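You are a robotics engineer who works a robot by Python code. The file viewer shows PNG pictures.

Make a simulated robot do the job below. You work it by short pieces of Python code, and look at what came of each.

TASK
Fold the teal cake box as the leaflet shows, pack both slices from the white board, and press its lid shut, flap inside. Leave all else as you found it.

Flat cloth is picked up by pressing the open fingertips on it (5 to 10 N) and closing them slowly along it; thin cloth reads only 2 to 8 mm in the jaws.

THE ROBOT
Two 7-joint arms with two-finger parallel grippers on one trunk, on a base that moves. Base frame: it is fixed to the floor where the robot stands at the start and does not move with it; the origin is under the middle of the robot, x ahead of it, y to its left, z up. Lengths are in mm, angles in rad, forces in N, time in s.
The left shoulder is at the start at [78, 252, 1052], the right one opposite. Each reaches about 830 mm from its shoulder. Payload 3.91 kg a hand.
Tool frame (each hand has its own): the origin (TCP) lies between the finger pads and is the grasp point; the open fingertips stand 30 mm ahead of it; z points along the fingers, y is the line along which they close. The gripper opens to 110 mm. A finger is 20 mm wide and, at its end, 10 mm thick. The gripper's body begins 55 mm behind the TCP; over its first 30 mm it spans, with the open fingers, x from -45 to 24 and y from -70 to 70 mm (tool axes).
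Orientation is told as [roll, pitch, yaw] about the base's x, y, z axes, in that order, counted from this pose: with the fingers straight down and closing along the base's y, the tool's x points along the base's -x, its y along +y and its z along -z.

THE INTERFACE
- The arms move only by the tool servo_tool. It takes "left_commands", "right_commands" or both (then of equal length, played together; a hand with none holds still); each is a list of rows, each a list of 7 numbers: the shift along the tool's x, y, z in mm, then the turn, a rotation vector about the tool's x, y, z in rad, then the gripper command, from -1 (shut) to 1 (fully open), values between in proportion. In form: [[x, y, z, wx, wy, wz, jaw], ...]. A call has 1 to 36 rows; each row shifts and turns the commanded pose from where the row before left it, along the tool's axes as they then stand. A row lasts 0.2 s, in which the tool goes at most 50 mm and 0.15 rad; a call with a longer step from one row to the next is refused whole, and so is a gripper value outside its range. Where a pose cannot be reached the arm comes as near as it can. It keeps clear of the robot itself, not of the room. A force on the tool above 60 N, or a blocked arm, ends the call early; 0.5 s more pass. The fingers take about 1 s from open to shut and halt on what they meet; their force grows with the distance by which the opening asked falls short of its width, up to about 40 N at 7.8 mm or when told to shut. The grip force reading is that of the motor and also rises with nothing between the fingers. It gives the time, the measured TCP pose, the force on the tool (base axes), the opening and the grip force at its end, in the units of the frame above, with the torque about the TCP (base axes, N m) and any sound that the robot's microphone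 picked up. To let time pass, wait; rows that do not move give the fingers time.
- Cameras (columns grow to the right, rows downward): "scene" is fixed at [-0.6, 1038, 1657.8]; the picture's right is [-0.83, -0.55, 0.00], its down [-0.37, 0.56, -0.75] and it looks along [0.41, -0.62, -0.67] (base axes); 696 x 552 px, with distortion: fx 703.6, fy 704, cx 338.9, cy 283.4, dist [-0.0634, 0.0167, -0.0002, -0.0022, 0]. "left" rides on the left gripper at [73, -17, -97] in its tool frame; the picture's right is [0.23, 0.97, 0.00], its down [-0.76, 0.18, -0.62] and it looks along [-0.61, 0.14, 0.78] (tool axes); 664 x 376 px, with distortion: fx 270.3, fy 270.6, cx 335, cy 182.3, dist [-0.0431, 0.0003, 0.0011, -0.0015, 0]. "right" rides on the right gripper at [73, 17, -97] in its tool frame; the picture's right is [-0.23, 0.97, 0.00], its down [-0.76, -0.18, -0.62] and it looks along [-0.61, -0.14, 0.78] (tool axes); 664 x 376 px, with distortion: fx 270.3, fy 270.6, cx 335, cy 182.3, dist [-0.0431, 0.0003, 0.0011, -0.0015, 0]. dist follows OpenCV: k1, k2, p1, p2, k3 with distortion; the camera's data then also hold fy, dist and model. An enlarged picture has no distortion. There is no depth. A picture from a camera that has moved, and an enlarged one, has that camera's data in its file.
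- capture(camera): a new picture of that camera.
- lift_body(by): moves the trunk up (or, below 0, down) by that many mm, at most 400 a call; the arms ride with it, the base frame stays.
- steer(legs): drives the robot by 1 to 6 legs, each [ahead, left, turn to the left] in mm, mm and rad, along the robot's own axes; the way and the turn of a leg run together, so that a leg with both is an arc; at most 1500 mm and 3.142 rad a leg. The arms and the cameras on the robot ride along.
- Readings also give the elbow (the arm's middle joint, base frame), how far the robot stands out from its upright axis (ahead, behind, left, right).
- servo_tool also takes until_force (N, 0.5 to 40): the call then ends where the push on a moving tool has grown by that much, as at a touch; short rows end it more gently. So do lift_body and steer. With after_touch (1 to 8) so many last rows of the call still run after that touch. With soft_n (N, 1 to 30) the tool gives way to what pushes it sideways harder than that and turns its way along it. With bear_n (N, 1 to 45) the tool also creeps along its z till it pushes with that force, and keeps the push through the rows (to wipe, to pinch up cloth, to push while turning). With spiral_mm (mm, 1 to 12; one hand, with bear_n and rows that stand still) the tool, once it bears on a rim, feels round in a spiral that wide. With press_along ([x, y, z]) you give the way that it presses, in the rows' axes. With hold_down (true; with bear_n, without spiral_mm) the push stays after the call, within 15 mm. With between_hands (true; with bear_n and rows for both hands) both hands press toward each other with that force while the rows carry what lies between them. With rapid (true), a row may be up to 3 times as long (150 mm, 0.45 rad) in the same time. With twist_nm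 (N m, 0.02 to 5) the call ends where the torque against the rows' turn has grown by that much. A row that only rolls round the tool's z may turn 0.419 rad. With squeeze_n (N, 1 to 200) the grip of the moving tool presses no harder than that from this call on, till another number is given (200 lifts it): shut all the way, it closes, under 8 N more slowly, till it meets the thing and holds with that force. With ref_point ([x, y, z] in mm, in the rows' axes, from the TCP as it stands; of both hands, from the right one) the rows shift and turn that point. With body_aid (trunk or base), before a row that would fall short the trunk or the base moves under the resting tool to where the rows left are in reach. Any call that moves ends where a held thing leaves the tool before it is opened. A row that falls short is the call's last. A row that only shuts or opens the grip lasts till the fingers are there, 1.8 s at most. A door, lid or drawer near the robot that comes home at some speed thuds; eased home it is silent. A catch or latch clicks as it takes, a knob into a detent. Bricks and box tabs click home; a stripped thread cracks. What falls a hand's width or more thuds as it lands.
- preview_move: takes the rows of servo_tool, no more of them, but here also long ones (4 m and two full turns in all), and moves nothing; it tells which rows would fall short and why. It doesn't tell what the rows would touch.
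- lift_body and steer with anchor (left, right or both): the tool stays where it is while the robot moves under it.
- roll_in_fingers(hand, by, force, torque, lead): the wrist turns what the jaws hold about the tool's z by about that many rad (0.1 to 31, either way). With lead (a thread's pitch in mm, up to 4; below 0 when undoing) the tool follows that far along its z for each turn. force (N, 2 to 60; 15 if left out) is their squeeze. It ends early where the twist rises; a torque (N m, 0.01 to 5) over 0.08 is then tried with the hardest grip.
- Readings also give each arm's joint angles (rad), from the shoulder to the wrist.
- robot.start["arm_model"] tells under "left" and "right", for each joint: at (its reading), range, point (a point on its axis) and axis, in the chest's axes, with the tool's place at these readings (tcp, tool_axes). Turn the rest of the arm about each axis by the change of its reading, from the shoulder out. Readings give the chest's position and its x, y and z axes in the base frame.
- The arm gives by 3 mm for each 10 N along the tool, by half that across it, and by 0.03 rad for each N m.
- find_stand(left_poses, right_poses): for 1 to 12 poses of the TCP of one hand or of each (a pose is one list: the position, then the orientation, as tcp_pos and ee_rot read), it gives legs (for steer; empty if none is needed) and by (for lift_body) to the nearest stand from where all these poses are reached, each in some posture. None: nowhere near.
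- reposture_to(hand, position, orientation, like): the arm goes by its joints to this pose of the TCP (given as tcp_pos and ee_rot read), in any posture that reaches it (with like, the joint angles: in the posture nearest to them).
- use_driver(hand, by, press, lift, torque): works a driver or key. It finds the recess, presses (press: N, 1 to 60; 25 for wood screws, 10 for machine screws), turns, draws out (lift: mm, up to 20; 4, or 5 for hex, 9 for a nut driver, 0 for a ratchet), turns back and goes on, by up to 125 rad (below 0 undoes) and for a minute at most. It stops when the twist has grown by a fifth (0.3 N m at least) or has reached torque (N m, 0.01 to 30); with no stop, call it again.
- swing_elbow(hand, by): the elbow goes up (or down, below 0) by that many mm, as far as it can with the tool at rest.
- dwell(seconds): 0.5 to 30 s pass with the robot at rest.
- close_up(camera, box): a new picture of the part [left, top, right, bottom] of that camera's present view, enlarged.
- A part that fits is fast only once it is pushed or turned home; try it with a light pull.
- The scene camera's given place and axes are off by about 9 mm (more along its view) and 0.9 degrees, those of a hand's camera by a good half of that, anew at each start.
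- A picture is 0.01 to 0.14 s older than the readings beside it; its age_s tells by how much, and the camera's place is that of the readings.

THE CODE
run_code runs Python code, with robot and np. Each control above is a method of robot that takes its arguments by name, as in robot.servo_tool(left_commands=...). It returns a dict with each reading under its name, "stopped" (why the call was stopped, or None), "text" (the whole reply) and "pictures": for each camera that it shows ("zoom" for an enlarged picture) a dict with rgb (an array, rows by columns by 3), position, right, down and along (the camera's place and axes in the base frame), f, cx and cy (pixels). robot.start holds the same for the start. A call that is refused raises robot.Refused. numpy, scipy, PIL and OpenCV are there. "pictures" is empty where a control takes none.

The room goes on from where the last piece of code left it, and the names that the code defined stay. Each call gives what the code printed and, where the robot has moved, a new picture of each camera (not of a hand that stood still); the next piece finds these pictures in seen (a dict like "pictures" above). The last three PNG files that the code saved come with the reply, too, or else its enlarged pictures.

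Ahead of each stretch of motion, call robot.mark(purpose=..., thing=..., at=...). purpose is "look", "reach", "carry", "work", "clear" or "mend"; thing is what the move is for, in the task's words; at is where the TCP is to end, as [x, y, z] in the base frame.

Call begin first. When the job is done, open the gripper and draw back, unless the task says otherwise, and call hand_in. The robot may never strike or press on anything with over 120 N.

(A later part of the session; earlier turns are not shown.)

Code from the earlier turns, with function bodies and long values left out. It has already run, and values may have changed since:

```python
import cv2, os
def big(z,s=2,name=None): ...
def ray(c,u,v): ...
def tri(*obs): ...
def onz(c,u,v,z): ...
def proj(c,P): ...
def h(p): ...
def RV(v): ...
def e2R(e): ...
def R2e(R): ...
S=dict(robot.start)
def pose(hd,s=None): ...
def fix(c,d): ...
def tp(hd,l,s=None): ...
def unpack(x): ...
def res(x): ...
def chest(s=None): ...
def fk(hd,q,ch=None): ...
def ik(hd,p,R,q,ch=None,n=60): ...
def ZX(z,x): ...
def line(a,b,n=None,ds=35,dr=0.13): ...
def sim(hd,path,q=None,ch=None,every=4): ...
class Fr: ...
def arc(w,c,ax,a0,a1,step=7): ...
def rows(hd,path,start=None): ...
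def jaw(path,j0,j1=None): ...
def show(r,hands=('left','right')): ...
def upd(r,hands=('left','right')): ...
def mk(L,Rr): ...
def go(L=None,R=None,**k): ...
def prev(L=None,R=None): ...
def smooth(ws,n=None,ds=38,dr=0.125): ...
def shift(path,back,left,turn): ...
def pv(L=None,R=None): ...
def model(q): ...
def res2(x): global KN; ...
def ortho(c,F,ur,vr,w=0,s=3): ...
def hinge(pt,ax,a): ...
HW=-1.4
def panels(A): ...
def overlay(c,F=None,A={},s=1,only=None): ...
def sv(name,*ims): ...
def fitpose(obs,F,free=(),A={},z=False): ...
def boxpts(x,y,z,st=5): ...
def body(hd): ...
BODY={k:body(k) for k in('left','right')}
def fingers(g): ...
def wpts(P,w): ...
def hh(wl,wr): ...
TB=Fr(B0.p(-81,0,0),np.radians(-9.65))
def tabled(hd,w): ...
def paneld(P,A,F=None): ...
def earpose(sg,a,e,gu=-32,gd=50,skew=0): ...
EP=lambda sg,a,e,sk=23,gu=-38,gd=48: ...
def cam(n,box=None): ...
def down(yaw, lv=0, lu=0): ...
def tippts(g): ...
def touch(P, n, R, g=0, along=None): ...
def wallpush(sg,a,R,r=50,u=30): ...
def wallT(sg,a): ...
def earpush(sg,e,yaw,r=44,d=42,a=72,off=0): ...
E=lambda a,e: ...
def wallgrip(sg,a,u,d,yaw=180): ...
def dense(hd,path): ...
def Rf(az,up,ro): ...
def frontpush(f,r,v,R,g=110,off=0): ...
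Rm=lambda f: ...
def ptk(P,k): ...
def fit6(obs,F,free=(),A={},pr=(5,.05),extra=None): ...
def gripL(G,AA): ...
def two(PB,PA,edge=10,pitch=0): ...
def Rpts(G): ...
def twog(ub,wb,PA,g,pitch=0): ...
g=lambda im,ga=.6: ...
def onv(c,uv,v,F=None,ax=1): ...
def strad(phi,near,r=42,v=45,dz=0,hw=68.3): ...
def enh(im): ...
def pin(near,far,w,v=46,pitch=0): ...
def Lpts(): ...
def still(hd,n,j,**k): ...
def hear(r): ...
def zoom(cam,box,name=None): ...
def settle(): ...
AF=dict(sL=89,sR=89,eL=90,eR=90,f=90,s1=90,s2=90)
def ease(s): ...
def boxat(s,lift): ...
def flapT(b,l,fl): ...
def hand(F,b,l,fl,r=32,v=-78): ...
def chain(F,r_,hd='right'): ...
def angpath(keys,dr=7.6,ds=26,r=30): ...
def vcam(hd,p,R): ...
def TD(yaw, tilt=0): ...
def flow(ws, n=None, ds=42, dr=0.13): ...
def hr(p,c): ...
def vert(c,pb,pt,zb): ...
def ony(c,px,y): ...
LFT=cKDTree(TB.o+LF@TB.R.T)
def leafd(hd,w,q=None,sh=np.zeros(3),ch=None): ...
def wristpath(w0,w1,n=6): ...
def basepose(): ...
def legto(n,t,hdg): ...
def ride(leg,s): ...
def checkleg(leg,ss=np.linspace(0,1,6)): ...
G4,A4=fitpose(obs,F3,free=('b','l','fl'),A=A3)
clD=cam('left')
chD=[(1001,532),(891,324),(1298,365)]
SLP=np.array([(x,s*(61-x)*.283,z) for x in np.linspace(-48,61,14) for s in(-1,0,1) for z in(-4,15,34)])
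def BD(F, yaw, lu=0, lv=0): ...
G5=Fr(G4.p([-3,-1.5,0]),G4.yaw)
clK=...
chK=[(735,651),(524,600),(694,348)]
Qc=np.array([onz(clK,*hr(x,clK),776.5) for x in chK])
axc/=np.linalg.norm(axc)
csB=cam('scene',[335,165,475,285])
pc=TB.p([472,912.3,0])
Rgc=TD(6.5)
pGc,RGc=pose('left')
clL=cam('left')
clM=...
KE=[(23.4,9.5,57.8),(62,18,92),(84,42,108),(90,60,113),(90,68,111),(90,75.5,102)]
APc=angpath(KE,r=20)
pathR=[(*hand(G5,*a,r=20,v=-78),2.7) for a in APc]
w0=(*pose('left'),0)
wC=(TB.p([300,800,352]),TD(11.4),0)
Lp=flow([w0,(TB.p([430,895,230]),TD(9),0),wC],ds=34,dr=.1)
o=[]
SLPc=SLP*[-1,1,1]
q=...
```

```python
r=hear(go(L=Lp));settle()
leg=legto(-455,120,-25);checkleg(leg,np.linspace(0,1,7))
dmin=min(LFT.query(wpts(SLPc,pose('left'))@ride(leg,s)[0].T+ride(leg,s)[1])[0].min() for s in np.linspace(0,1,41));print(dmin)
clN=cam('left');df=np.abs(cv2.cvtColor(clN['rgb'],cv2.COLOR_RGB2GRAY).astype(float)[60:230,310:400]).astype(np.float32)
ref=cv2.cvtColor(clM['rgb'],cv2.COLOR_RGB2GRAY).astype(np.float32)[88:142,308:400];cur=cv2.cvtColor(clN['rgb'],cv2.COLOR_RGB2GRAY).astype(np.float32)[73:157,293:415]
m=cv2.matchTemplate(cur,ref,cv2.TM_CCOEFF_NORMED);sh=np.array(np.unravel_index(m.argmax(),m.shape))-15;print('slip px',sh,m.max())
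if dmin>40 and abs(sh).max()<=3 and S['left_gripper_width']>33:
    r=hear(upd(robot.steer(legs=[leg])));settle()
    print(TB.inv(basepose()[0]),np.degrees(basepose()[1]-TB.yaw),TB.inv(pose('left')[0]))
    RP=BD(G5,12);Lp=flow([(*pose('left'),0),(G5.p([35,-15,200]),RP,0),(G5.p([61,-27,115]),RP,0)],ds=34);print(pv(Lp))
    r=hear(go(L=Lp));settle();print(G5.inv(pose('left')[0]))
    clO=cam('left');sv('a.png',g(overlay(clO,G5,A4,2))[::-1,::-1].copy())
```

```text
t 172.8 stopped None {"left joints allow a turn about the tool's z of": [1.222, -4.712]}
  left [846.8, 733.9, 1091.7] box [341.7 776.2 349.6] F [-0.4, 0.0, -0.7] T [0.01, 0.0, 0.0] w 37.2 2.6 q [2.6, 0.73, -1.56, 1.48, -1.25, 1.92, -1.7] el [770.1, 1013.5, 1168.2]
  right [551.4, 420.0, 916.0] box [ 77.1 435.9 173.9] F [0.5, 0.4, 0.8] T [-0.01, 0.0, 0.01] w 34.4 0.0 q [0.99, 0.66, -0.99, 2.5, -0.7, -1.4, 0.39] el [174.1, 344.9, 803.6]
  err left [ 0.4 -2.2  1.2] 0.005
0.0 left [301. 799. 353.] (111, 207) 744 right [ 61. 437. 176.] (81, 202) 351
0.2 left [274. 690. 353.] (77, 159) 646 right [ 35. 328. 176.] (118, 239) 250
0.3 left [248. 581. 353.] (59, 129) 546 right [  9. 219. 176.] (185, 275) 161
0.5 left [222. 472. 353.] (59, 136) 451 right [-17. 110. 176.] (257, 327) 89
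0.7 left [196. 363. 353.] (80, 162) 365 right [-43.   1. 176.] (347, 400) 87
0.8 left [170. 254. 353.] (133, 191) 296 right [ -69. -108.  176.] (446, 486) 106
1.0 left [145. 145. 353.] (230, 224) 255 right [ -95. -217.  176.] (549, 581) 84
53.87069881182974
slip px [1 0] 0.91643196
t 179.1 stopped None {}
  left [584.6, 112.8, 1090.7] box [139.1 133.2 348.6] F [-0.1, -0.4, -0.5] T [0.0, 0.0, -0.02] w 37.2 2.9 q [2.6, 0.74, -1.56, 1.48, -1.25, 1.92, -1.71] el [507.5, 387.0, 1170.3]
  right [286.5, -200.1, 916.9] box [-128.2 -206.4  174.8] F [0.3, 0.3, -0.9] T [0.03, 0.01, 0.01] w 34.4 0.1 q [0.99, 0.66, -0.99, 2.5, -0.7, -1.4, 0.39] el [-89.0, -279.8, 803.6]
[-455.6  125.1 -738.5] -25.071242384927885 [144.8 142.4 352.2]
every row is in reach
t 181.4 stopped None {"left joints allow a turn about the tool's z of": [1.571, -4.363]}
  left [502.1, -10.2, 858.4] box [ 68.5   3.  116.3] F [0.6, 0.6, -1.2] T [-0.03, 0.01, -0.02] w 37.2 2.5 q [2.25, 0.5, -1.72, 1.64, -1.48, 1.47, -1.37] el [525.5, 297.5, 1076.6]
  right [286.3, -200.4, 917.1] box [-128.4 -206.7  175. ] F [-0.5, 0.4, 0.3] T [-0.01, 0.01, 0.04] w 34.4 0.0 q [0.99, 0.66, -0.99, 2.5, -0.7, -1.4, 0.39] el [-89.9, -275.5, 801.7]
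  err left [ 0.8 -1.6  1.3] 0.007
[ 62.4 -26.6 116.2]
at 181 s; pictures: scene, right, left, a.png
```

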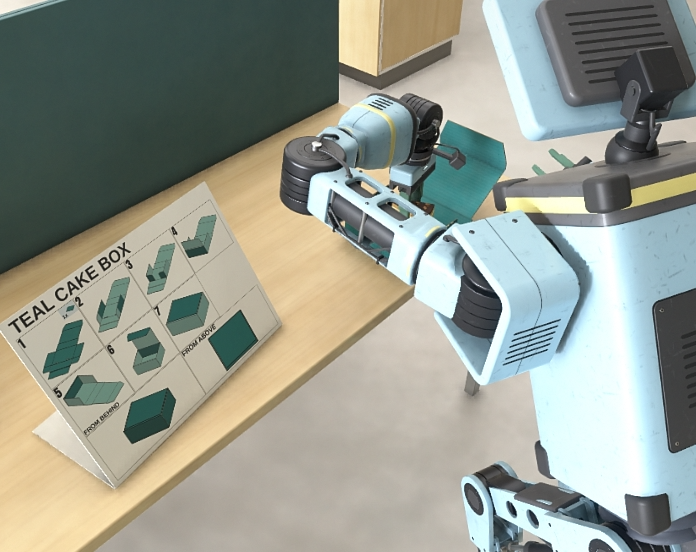

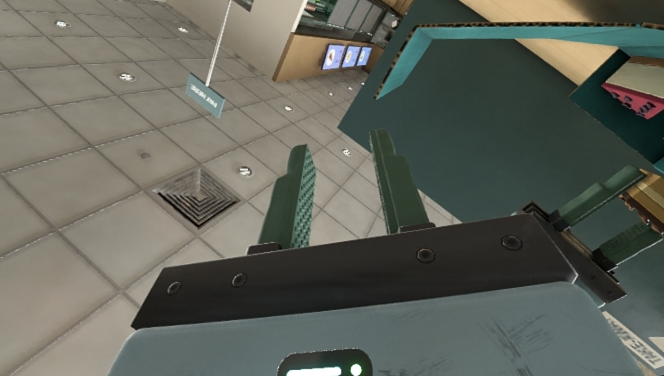

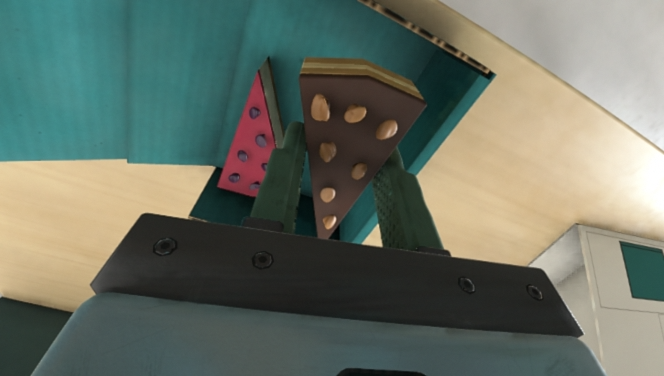

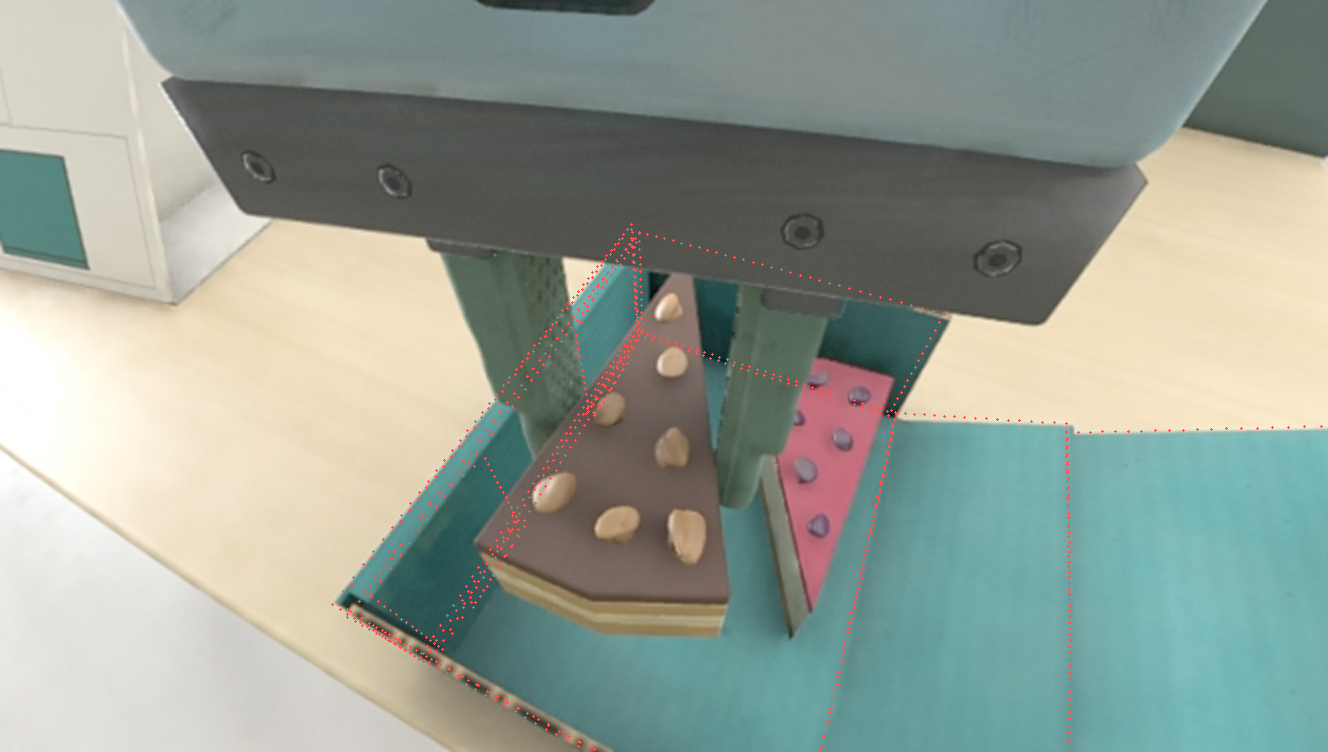

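```python
Lp=[(G5.p([62,-28,92]),RP,0),(G5.p([63,-29,67]),RP,0),(G5.p([63,-29,48]),RP,0),(G5.p([63,-29,39]),RP,0),(G5.p([63,-29,36]),RP,0)]
r=hear(go(L=Lp));settle();p0,R0_=pose('left');print(G5.inv(p0))
dz=35.2-G5.inv(p0)[2];rows_=([(p0+[0,0,dz],R0_,0)] if dz<-0.8 else [])
p1=rows_[0][0] if rows_ else p0
r=hear(go(L=rows_+[(p1,R0_,52)]));settle();print(G5.inv(pose('left')[0]))
clP=cam('left');sv('a.png',g(overlay(clP,G5,A4,2))[::-1,::-1].copy())
crP=cam('right');sv('b.png',g(overlay(crP,G5,A4,2)))
```

```text
t 182.7 stopped None {"left joints allow a turn about the tool's z of": [1.571, -4.363]}
  left [500.0, -11.3, 777.9] box [66.6  1.7 35.8] F [0.5, -0.1, -0.3] T [0.04, 0.01, -0.01] w 37.2 2.1 q [2.12, 0.48, -1.78, 1.62, -1.61, 1.35, -1.35] el [527.1, 290.5, 1032.3]
  right [286.4, -200.5, 916.9] box [-128.3 -206.8  174.8] F [0.7, -0.1, -0.7] T [-0.02, -0.01, 0.0] w 34.4 0.0 q [0.99, 0.66, -0.99, 2.5, -0.7, -1.4, 0.39] el [-89.9, -275.5, 801.7]
  err left [ 1.  -1.1 -0.2] 0.006
[ 62.2 -28.2  36.2]
t 183.4 stopped None {"left joints allow a turn about the tool's z of": [1.571, -4.363]}
  left [501.2, -10.5, 777.0] box [67.7  2.6 34.9] F [0.7, 0.2, -0.2] T [0.0, 0.01, 0.0] w 52.2 0.1 q [2.12, 0.48, -1.78, 1.62, -1.61, 1.35, -1.35] el [524.3, 290.3, 1034.3]
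  right [286.3, -200.5, 916.9] box [-128.4 -206.8  174.8] F [-0.6, -0.1, 0.3] T [-0.03, -0.01, 0.0] w 34.4 0.0 q [0.99, 0.66, -0.99, 2.5, -0.7, -1.4, 0.39] el [-89.9, -275.5, 801.7]
  err left [ 1.2 -0.9 -0.3] 0.003
[ 62.9 -27.5  34.9]
at 183 s; pictures: scene, left, a.png, b.png
```

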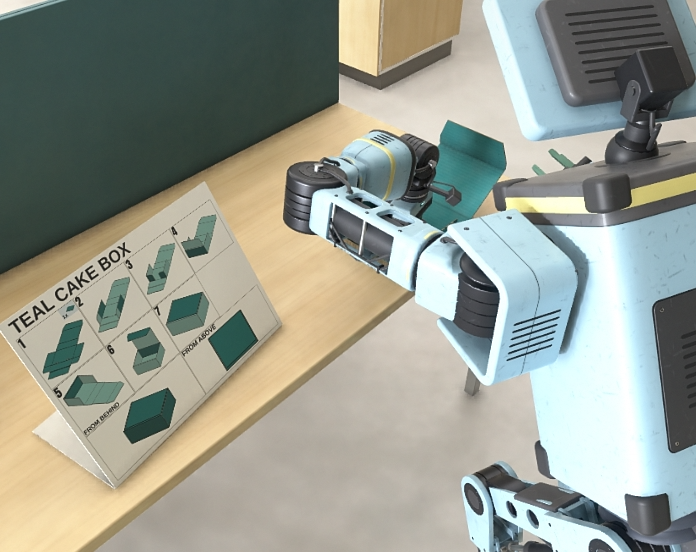

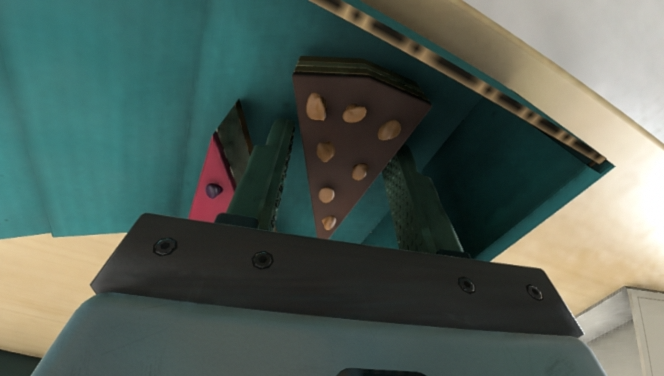

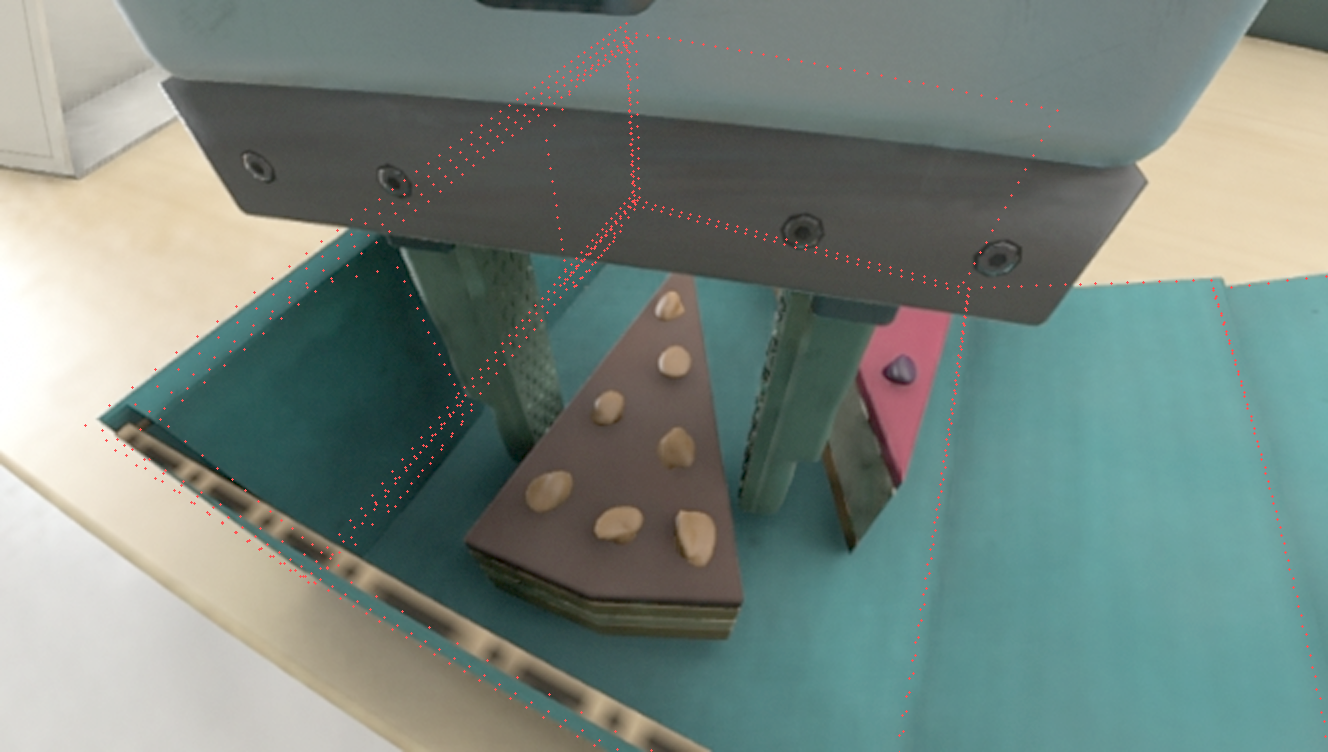

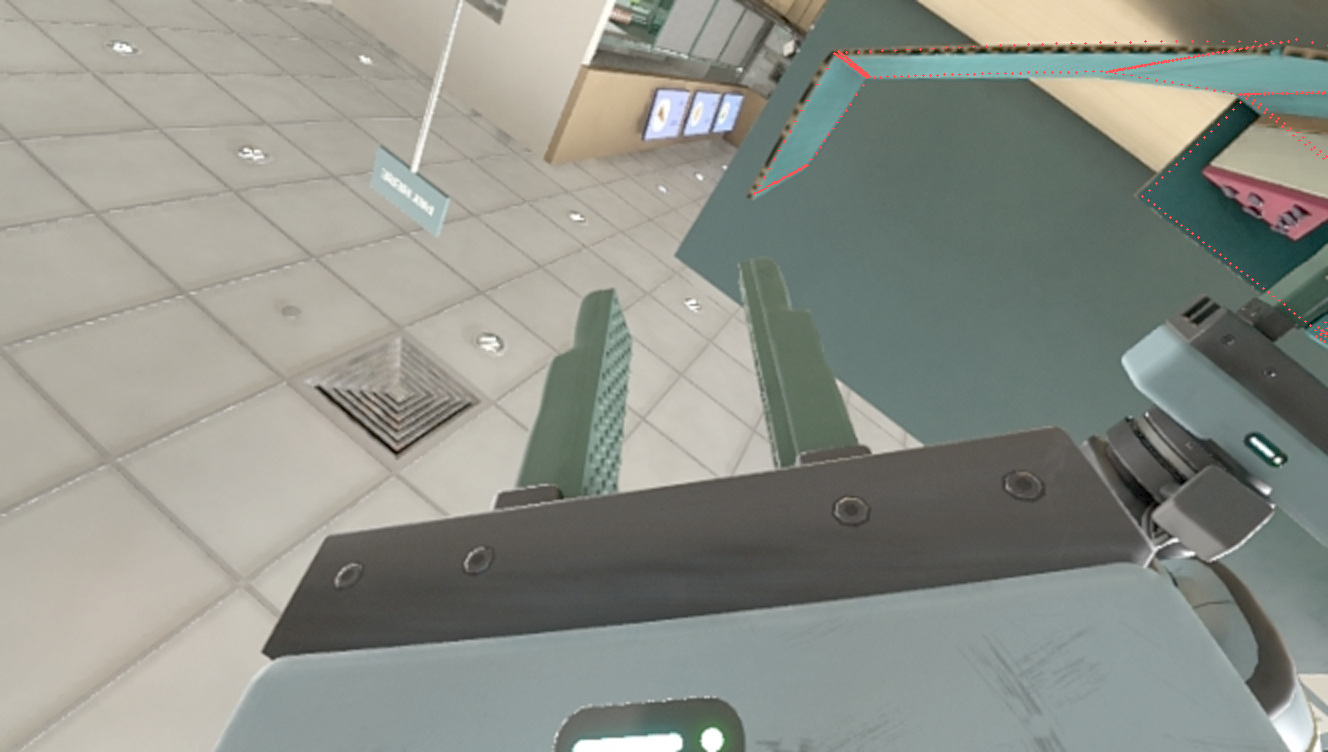

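```python
G6=Fr(G4.p([-1,-.5,0]),G4.yaw)
RH=BD(G6,0,lu=-20);pH=G6.p([-3,35,69])-RH@[0,-26,30]
p0,R0_=pose('left')
Lp=flow([(p0,R0_,52),(p0+[0,0,62],R0_,52),(G6.p([30,0,126]),BD(G6,6,lu=-9),52),(pH+[0,0,16],RH,52),(pH+[0,0,4],RH,52)],ds=34)
KE0=(A4['b'],A4['l'],A4['fl'])
Rp=flow([(*pose('right'),34),(*hand(G4,*KE0,r=20,v=-135),30)],n=len(Lp))
print([round(min(paneld(wpts(np.vstack([BODY['left'],fingers(w[2])]),w),A4,G6).values())) for w in Lp])
print([round(min(paneld(wpts(np.vstack([BODY['right'],fingers(w[2])]),w),A4,G6).values())) for w in Rp],[round(tabled('right',w)) for w in Rp],tabled('right',(*hand(G4,*KE0,r=20,v=-78),20)))
t_=pv(Lp,Rp);print(t_)
if t_.startswith('every'):
    robot.mark(purpose='reach',thing='lid flap of the teal cake box (left hand steadies the front wall)',at=[float(x) for x in hand(G4,*KE0,r=20,v=-78)[0]])
    r=hear(go(L=Lp,R=Rp));settle()
    print(G6.inv(tp('left',[0,-26,30])),G4.inv(pose('right')[0]),G4.inv(Rp[-1][0]))
    cs=cam('scene',[340,100,560,290]);sv('a.png',overlay(cs,G4,A4,2,only=['fl','l','b']))
    cr=cam('right');sv('b.png',g(overlay(cr,G4,A4,2,only=['fl','l'])))
    cl=cam('left');sv('c.png',g(overlay(cl,G6,A4,2,only=['f','sL','sR','b']))[::-1,::-1].copy())
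```

```text
[13, 18, 21, 22, 26, 26, 6]
[79, 69, 59, 49, 40, 30, 21] [154, 145, 137, 129, 122, 117, 112] 59.29499658533196
every row is in reach
t 185.3 stopped None {"left joints allow a turn about the tool's z of": [1.047, -4.887], "right joints allow a turn about the tool's z of": [3.665, -5.411]}
  left [582.0, 73.5, 834.4] box [140.2  93.8  92.3] F [-0.1, -0.1, 0.7] T [0.01, 0.0, 0.03] w 52.2 0.0 q [2.1, 0.92, -1.63, 1.76, -1.5, 1.16, -1.91] el [525.7, 438.7, 1038.6]
  right [349.0, -243.1, 859.3] box [ -62.  -243.3  117.2] F [-0.5, 0.7, -0.2] T [0.02, 0.0, 0.02] w 31.2 0.0 q [0.87, 0.77, -0.72, 2.17, -0.43, -0.54, 1.15] el [-131.7, -283.7, 813.6]
  err left [ 1.5 -1.8  0. ] 0.007
  err right [-1.6  0.1 -1.3] 0.004
[-2.4 35.9 72.5] [ 316.  -135.6  116.4] [ 315.7 -135.   118.5]
at 185 s; pictures: scene, right, left, a.png, b.png, c.png
```

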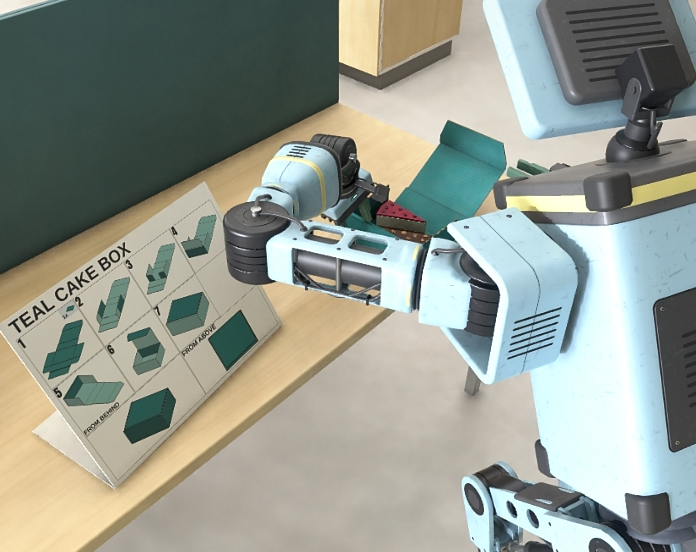

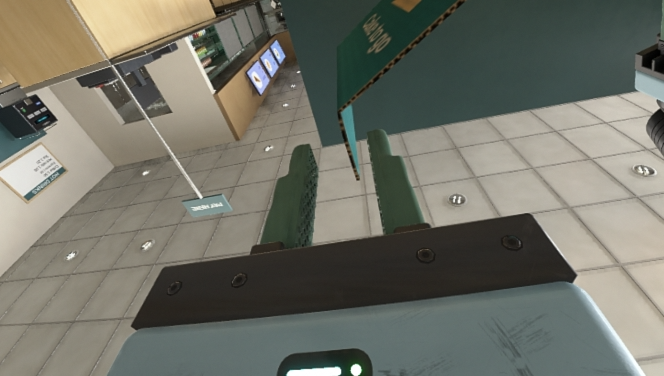

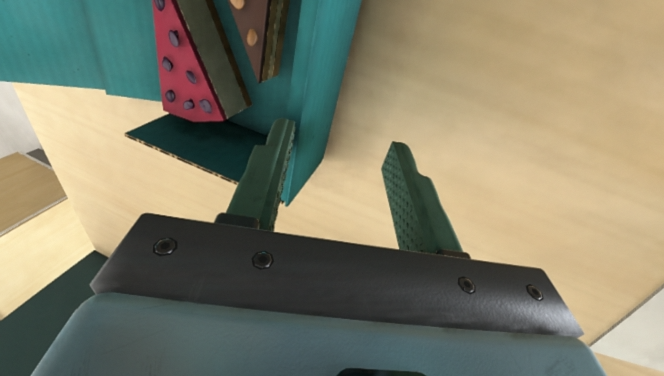

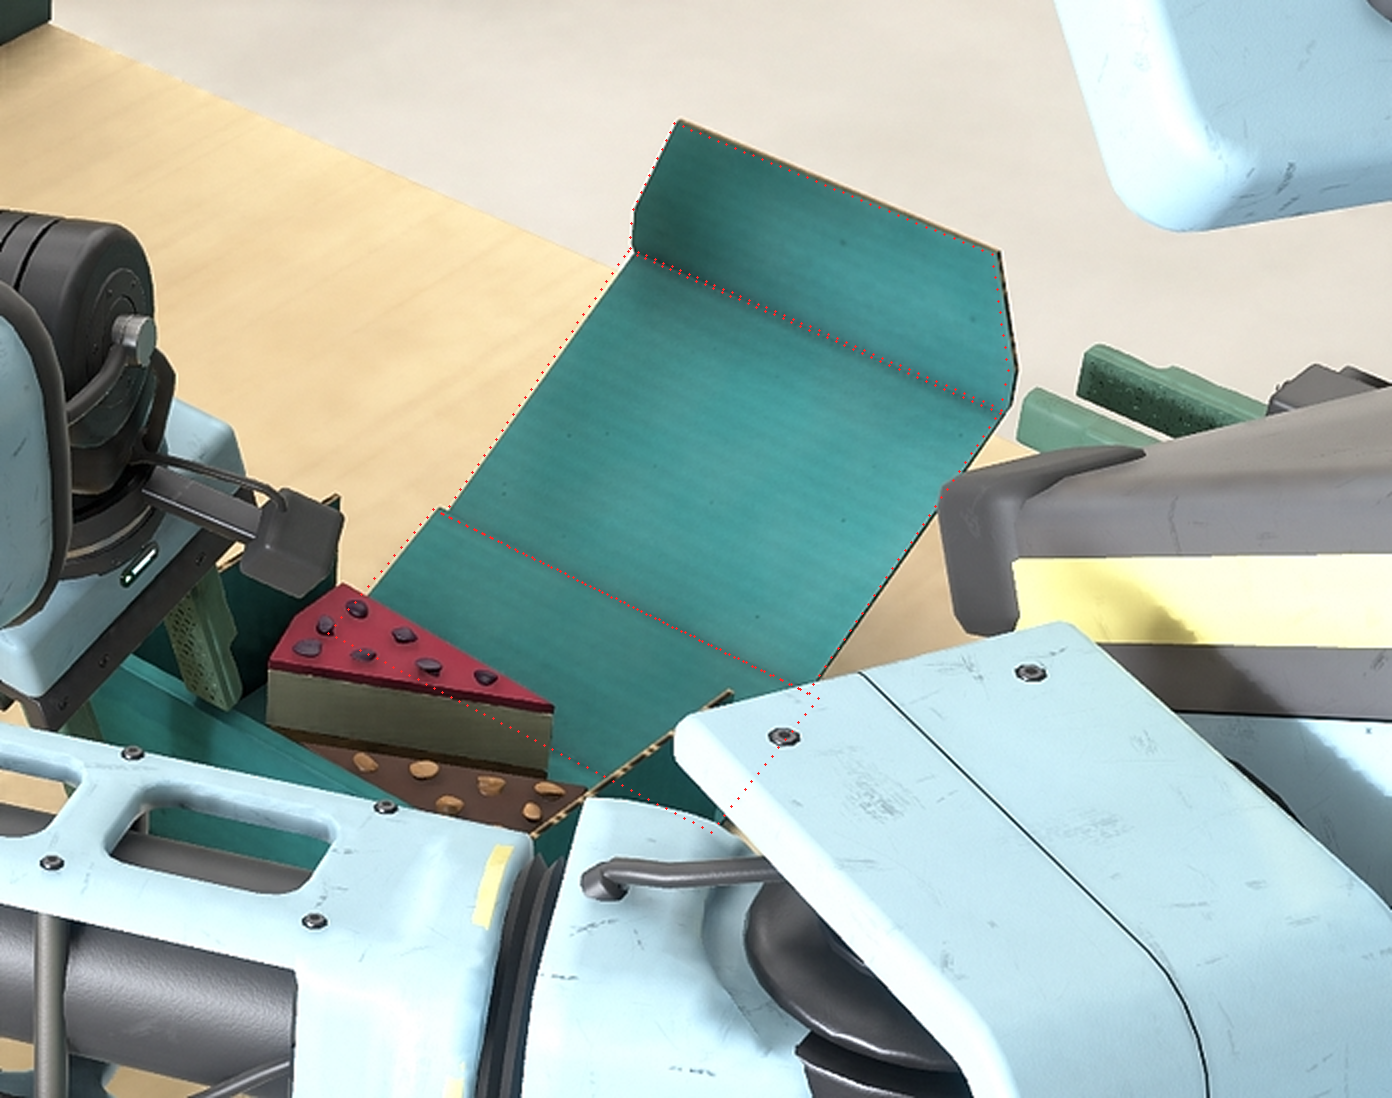

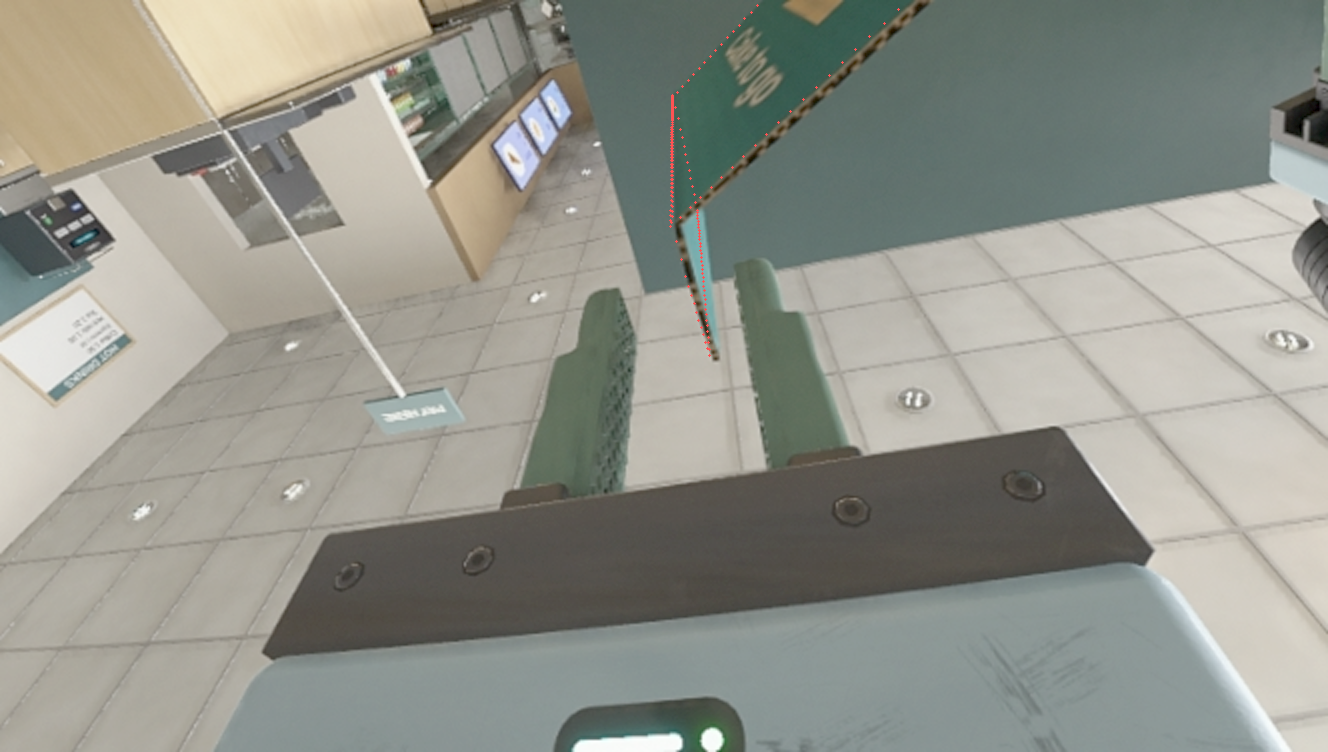

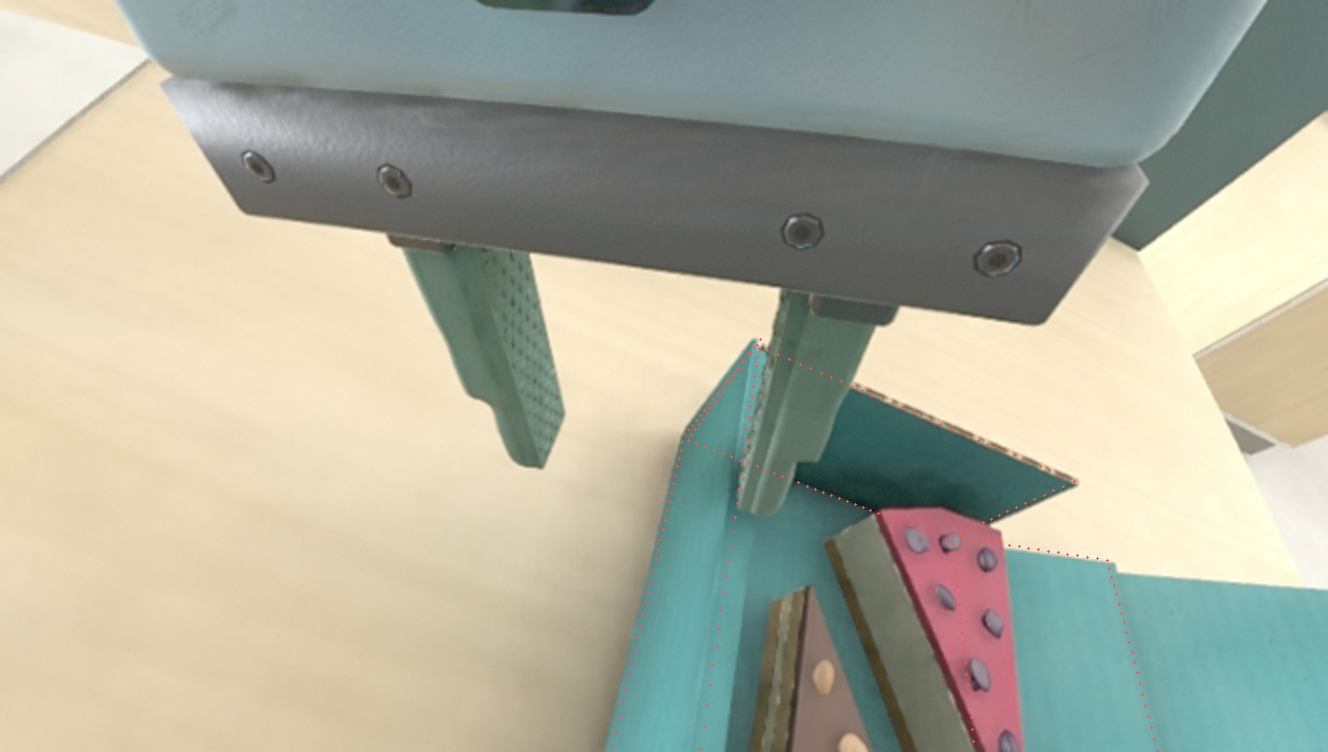

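```python
p0,R0_=pose('left')
r=hear(go(L=[(p0+[0,0,-2],R0_,52),(p0+[0,0,-3],R0_,52)],bear_n=6,press_along=[float(x) for x in R0_.T@[0,0,-1]],hold_down=True));settle()
print(G6.inv(tp('left',[0,-26,30])))
pg,Rg=hand(G6,*KE0,r=20,v=-78);pg=pg+G6.R@[-1.2,0,0]
P=jaw(line(pose('right'),(pg,Rg),n=3),30,18)+[(pg,Rg,0)]
r=hear(go(R=P,squeeze_n=22));settle()
print(G6.inv(pose('right')[0]),G6.inv(pg),G6.inv(tp('left',[0,-26,30])))
cr=cam('right');sv('b.png',g(overlay(cr,G6,A4,2,only=['fl','l'])))
cs=cam('scene',[420,100,550,220]);sv('a.png',overlay(cs,G6,A4,2,only=['fl','l','b']))
```

```text
t 185.9 stopped None {'left_still pressing with': 6, "left joints allow a turn about the tool's z of": [1.047, -4.887]}
  left [581.4, 75.0, 829.5] box [139.5  95.3  87.4] F [-1.1, 1.9, 6.8] T [-0.21, 0.09, -0.04] w 52.6 1.0 q [2.09, 0.93, -1.63, 1.75, -1.5, 1.14, -1.91] el [524.7, 439.9, 1039.5]
  right [348.5, -242.7, 859.6] box [ -62.5 -242.9  117.5] F [0.4, -0.6, 0.1] T [-0.06, 0.01, 0.01] w 31.2 0.0 q [0.87, 0.77, -0.72, 2.17, -0.43, -0.54, 1.15] el [-131.7, -283.7, 813.6]
  err left [ 0.1  0.5 -1.5] 0.005
[-2.9 35.9 68.4]
t 187.7 stopped None {'left_still pressing with': 6, "right joints allow a turn about the tool's z of": [3.316, -5.411]}
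  left [581.5, 75.1, 829.3] box [139.6  95.4  87.2] F [-1.2, 0.9, 5.1] T [-0.18, 0.02, 0.0] w 52.6 0.3 q [2.09, 0.93, -1.63, 1.76, -1.5, 1.14, -1.92] el [524.7, 439.9, 1039.5]
  right [406.7, -250.3, 862.1] box [  -3.8 -245.   120. ] F [0.4, 0.1, -0.3] T [0.07, 0.15, 0.0] w 2.3 39.9 q [1.03, 0.65, -0.79, 2.0, -0.35, -0.53, 1.08] el [-76.3, -283.2, 812.2]
  err right [0.1 0.8 1.5] 0.002
[313.2 -78.1 121.3] [314.5 -78.  118.5] [-2.6 35.5 69.6]
at 188 s; pictures: scene, right, left, b.png, a.png
```

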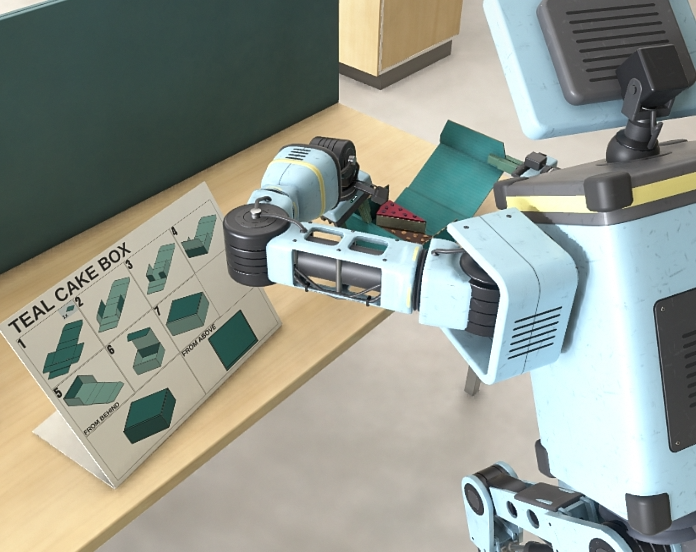

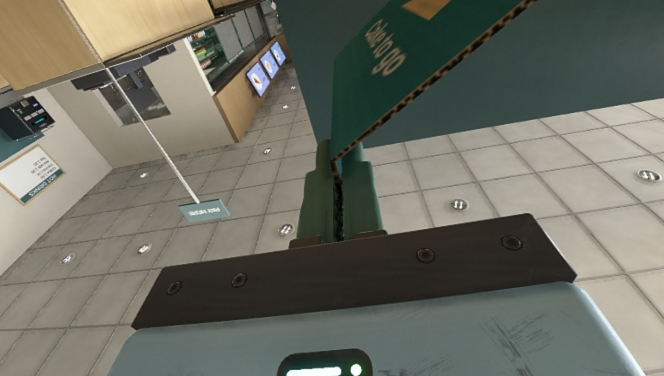

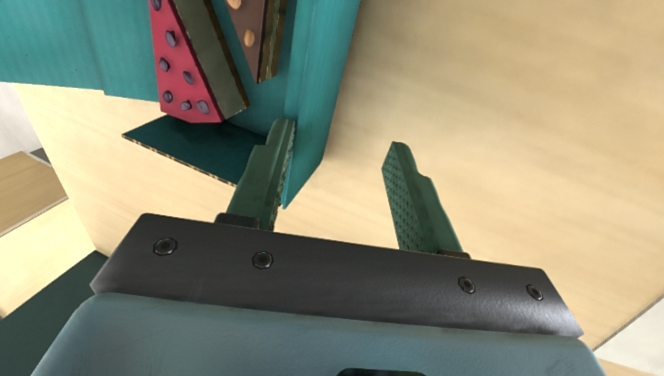

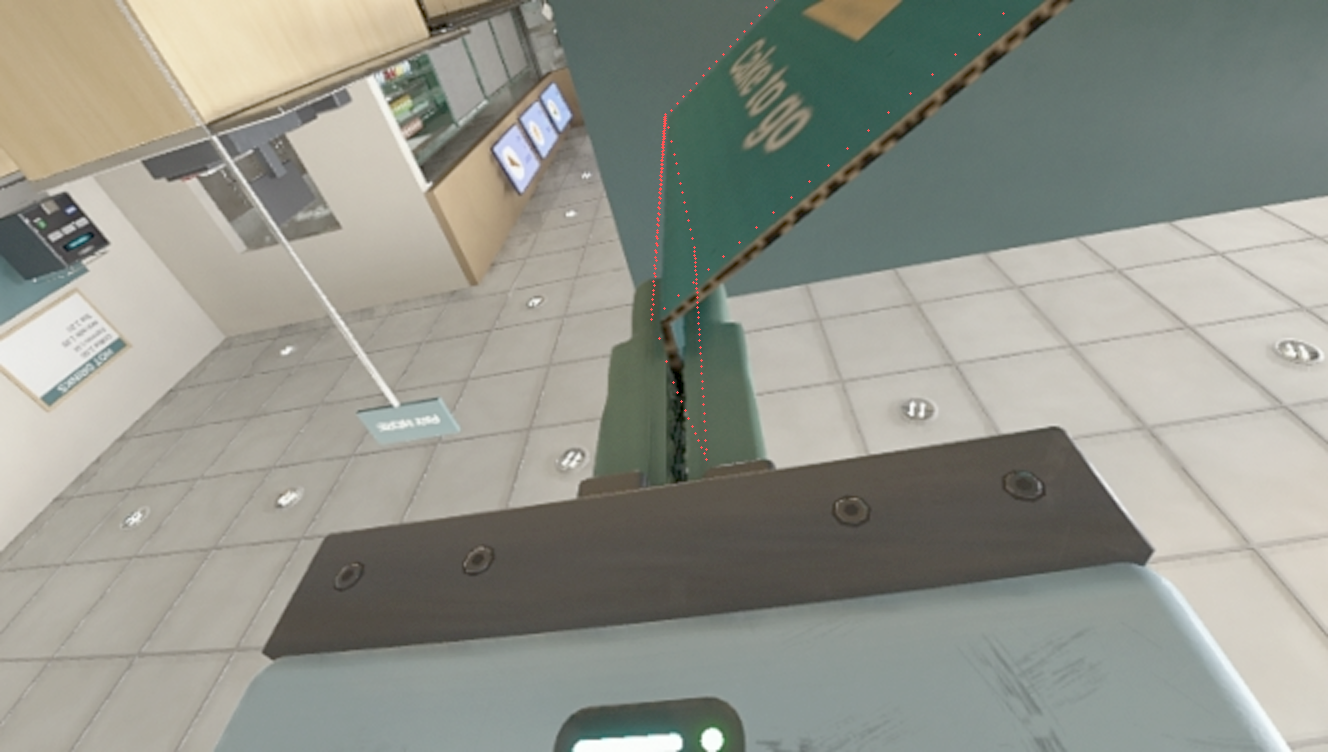

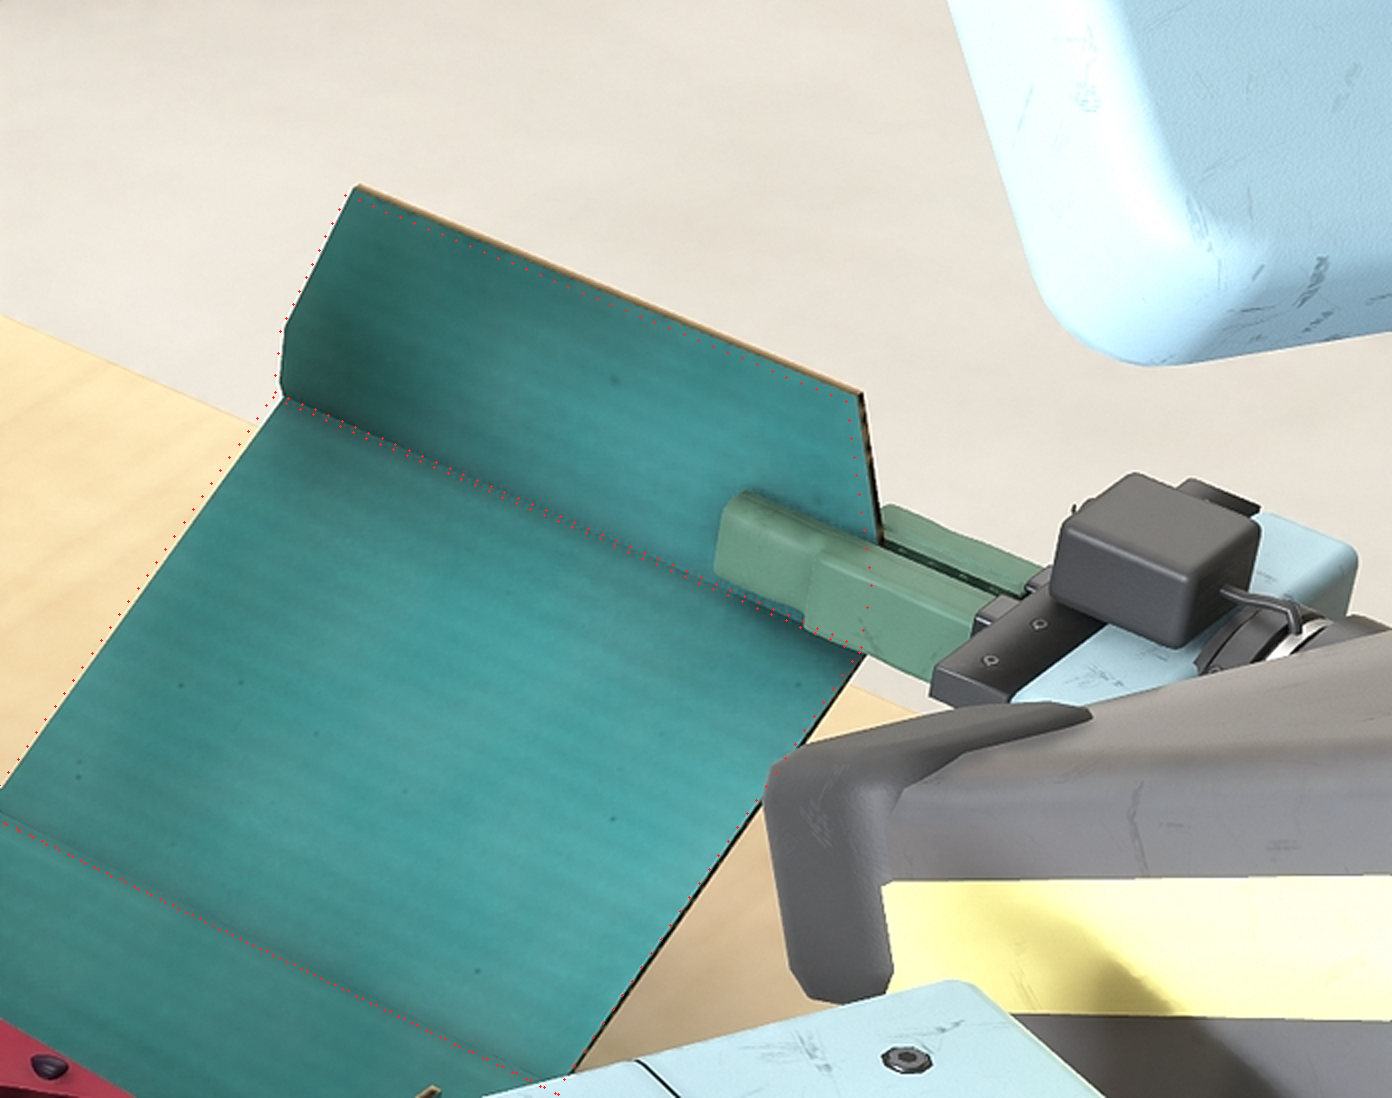

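```python
p,R=pose('right')
def toolray(c,px): o,d=ray(c,*h(px));return R.T@(o-p),R.T@d
o,d1=toolray(cr,(667,321));_,d2=toolray(cr,(666,113))
for zn in(-12,-10,-8): print(zn,o+d1*(zn-o[2])/d1[2],o+d2*(zn+175-o[2])/d2[2])
rr=21.5;vv=-78.1
A=chain(G6,rr)
APc=angpath([(A['b'],A['l'],A['fl']),(62,20,92),(84,42,108),(89.5,58,113)],r=rr)
Rp=[(*hand(G6,*a,r=rr,v=vv),0) for a in APc]
wl=(*pose('left'),52);Lq=wpts(np.vstack([BODY['left'],fingers(52)]),wl)
for a in list(APc[-3:])+[(90,66,112),(90,72,108)]:
    d=paneld(Lq,{**AF,'b':a[0],'l':a[1],'fl':a[2]},G6);print(np.round(a),round(hh(wl,(*hand(G6,*a,r=rr,v=vv),3))),round(d['l']),round(d['fl']),(flapT(*a)@[406,0,HW,1])[[0,2]])
t_=pv(R=Rp);print(len(Rp),t_)
if t_.startswith('every'):
    robot.mark(purpose='work',thing='lid of the teal cake box: swing shut, flap inside (leaflet step 7)',at=[float(x) for x in hand(G6,90,75,102,r=rr,v=vv)[0]])
    r=hear(go(R=Rp));settle()
    A=chain(G6,rr);print(G6.inv(tp('left',[0,-26,30])))
    cs=cam('scene',[320,120,500,290]);sv('a.png',overlay(cs,G6,{**AF,**A},2,only=['fl','l','b']))
    cr=cam('right');sv('b.png',g(overlay(cr,G6,{**AF,**A},2,only=['fl','l','b','sR','f'])))
    cl=cam('left');sv('c.png',g(overlay(cl,G6,{**AF,**A},2,only=['f','sL','fl','b']))[::-1,::-1].copy())
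```

```text
-12 [ 22.2   2.  -12. ] [ 23.4  -0.5 163. ]
-10 [ 21.    1.7 -10. ] [ 23.   -0.6 165. ]
-8 [19.7  1.3 -8. ] [ 22.6  -0.8 167. ]
chain {'b': 18.7, 'l': 17.7, 'fl': 54.4} D 200.3 tcp [313.2 -78.1 121.3] F [-0.2  0.4 -0.3] T [-0.16, 0.042, 0.0] M b,l,fl [0.073, 0.057, 0.038]
[ 87.  49. 110.] 65 40 22 [ 23.6 103.9]
[ 88.  53. 112.] 65 32 18 [20.  90.6]
[ 90.  58. 113.] 69 32 13 [18.1 77.2]
[ 90  66 112] 74 22 11 [16.3 58.9]
[ 90  72 108] 74 13 8 [13.5 45.9]
23 every row is in reach
t 192.7 stopped None {'left_still pressing with': 6, "right joints allow a turn about the tool's z of": [4.363, -1.396]}
  left [581.6, 75.0, 829.1] box [139.7  95.3  87. ] F [0.3, -0.2, 5.9] T [-0.24, 0.07, 0.05] w 52.3 1.3 q [2.09, 0.93, -1.63, 1.76, -1.5, 1.14, -1.91] el [523.1, 435.4, 1039.8]
  right [457.5, 31.6, 859.8] box [ 20.2  40.4 117.7] F [0.9, -0.1, 1.1] T [0.0, -0.42, 0.05] w 2.4 20.7 q [1.89, 0.01, -1.98, 1.89, -0.39, -1.56, -1.11] el [186.6, -211.7, 956.0]
  err right [-0.6 -2.2 -0.4] 0.015
chain {'b': 88.3, 'l': 58.8, 'fl': 113.0} D 179.2 tcp [ 26.8 -77.3 119. ] F [-0.1  0.9  1.1] T [0.413, 0.075, 0.05] M b,l,fl [0.192, 0.199, 0.08]
[-2.9 35.1 69. ]
at 193 s; pictures: scene, right, a.png, b.png, c.png
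```

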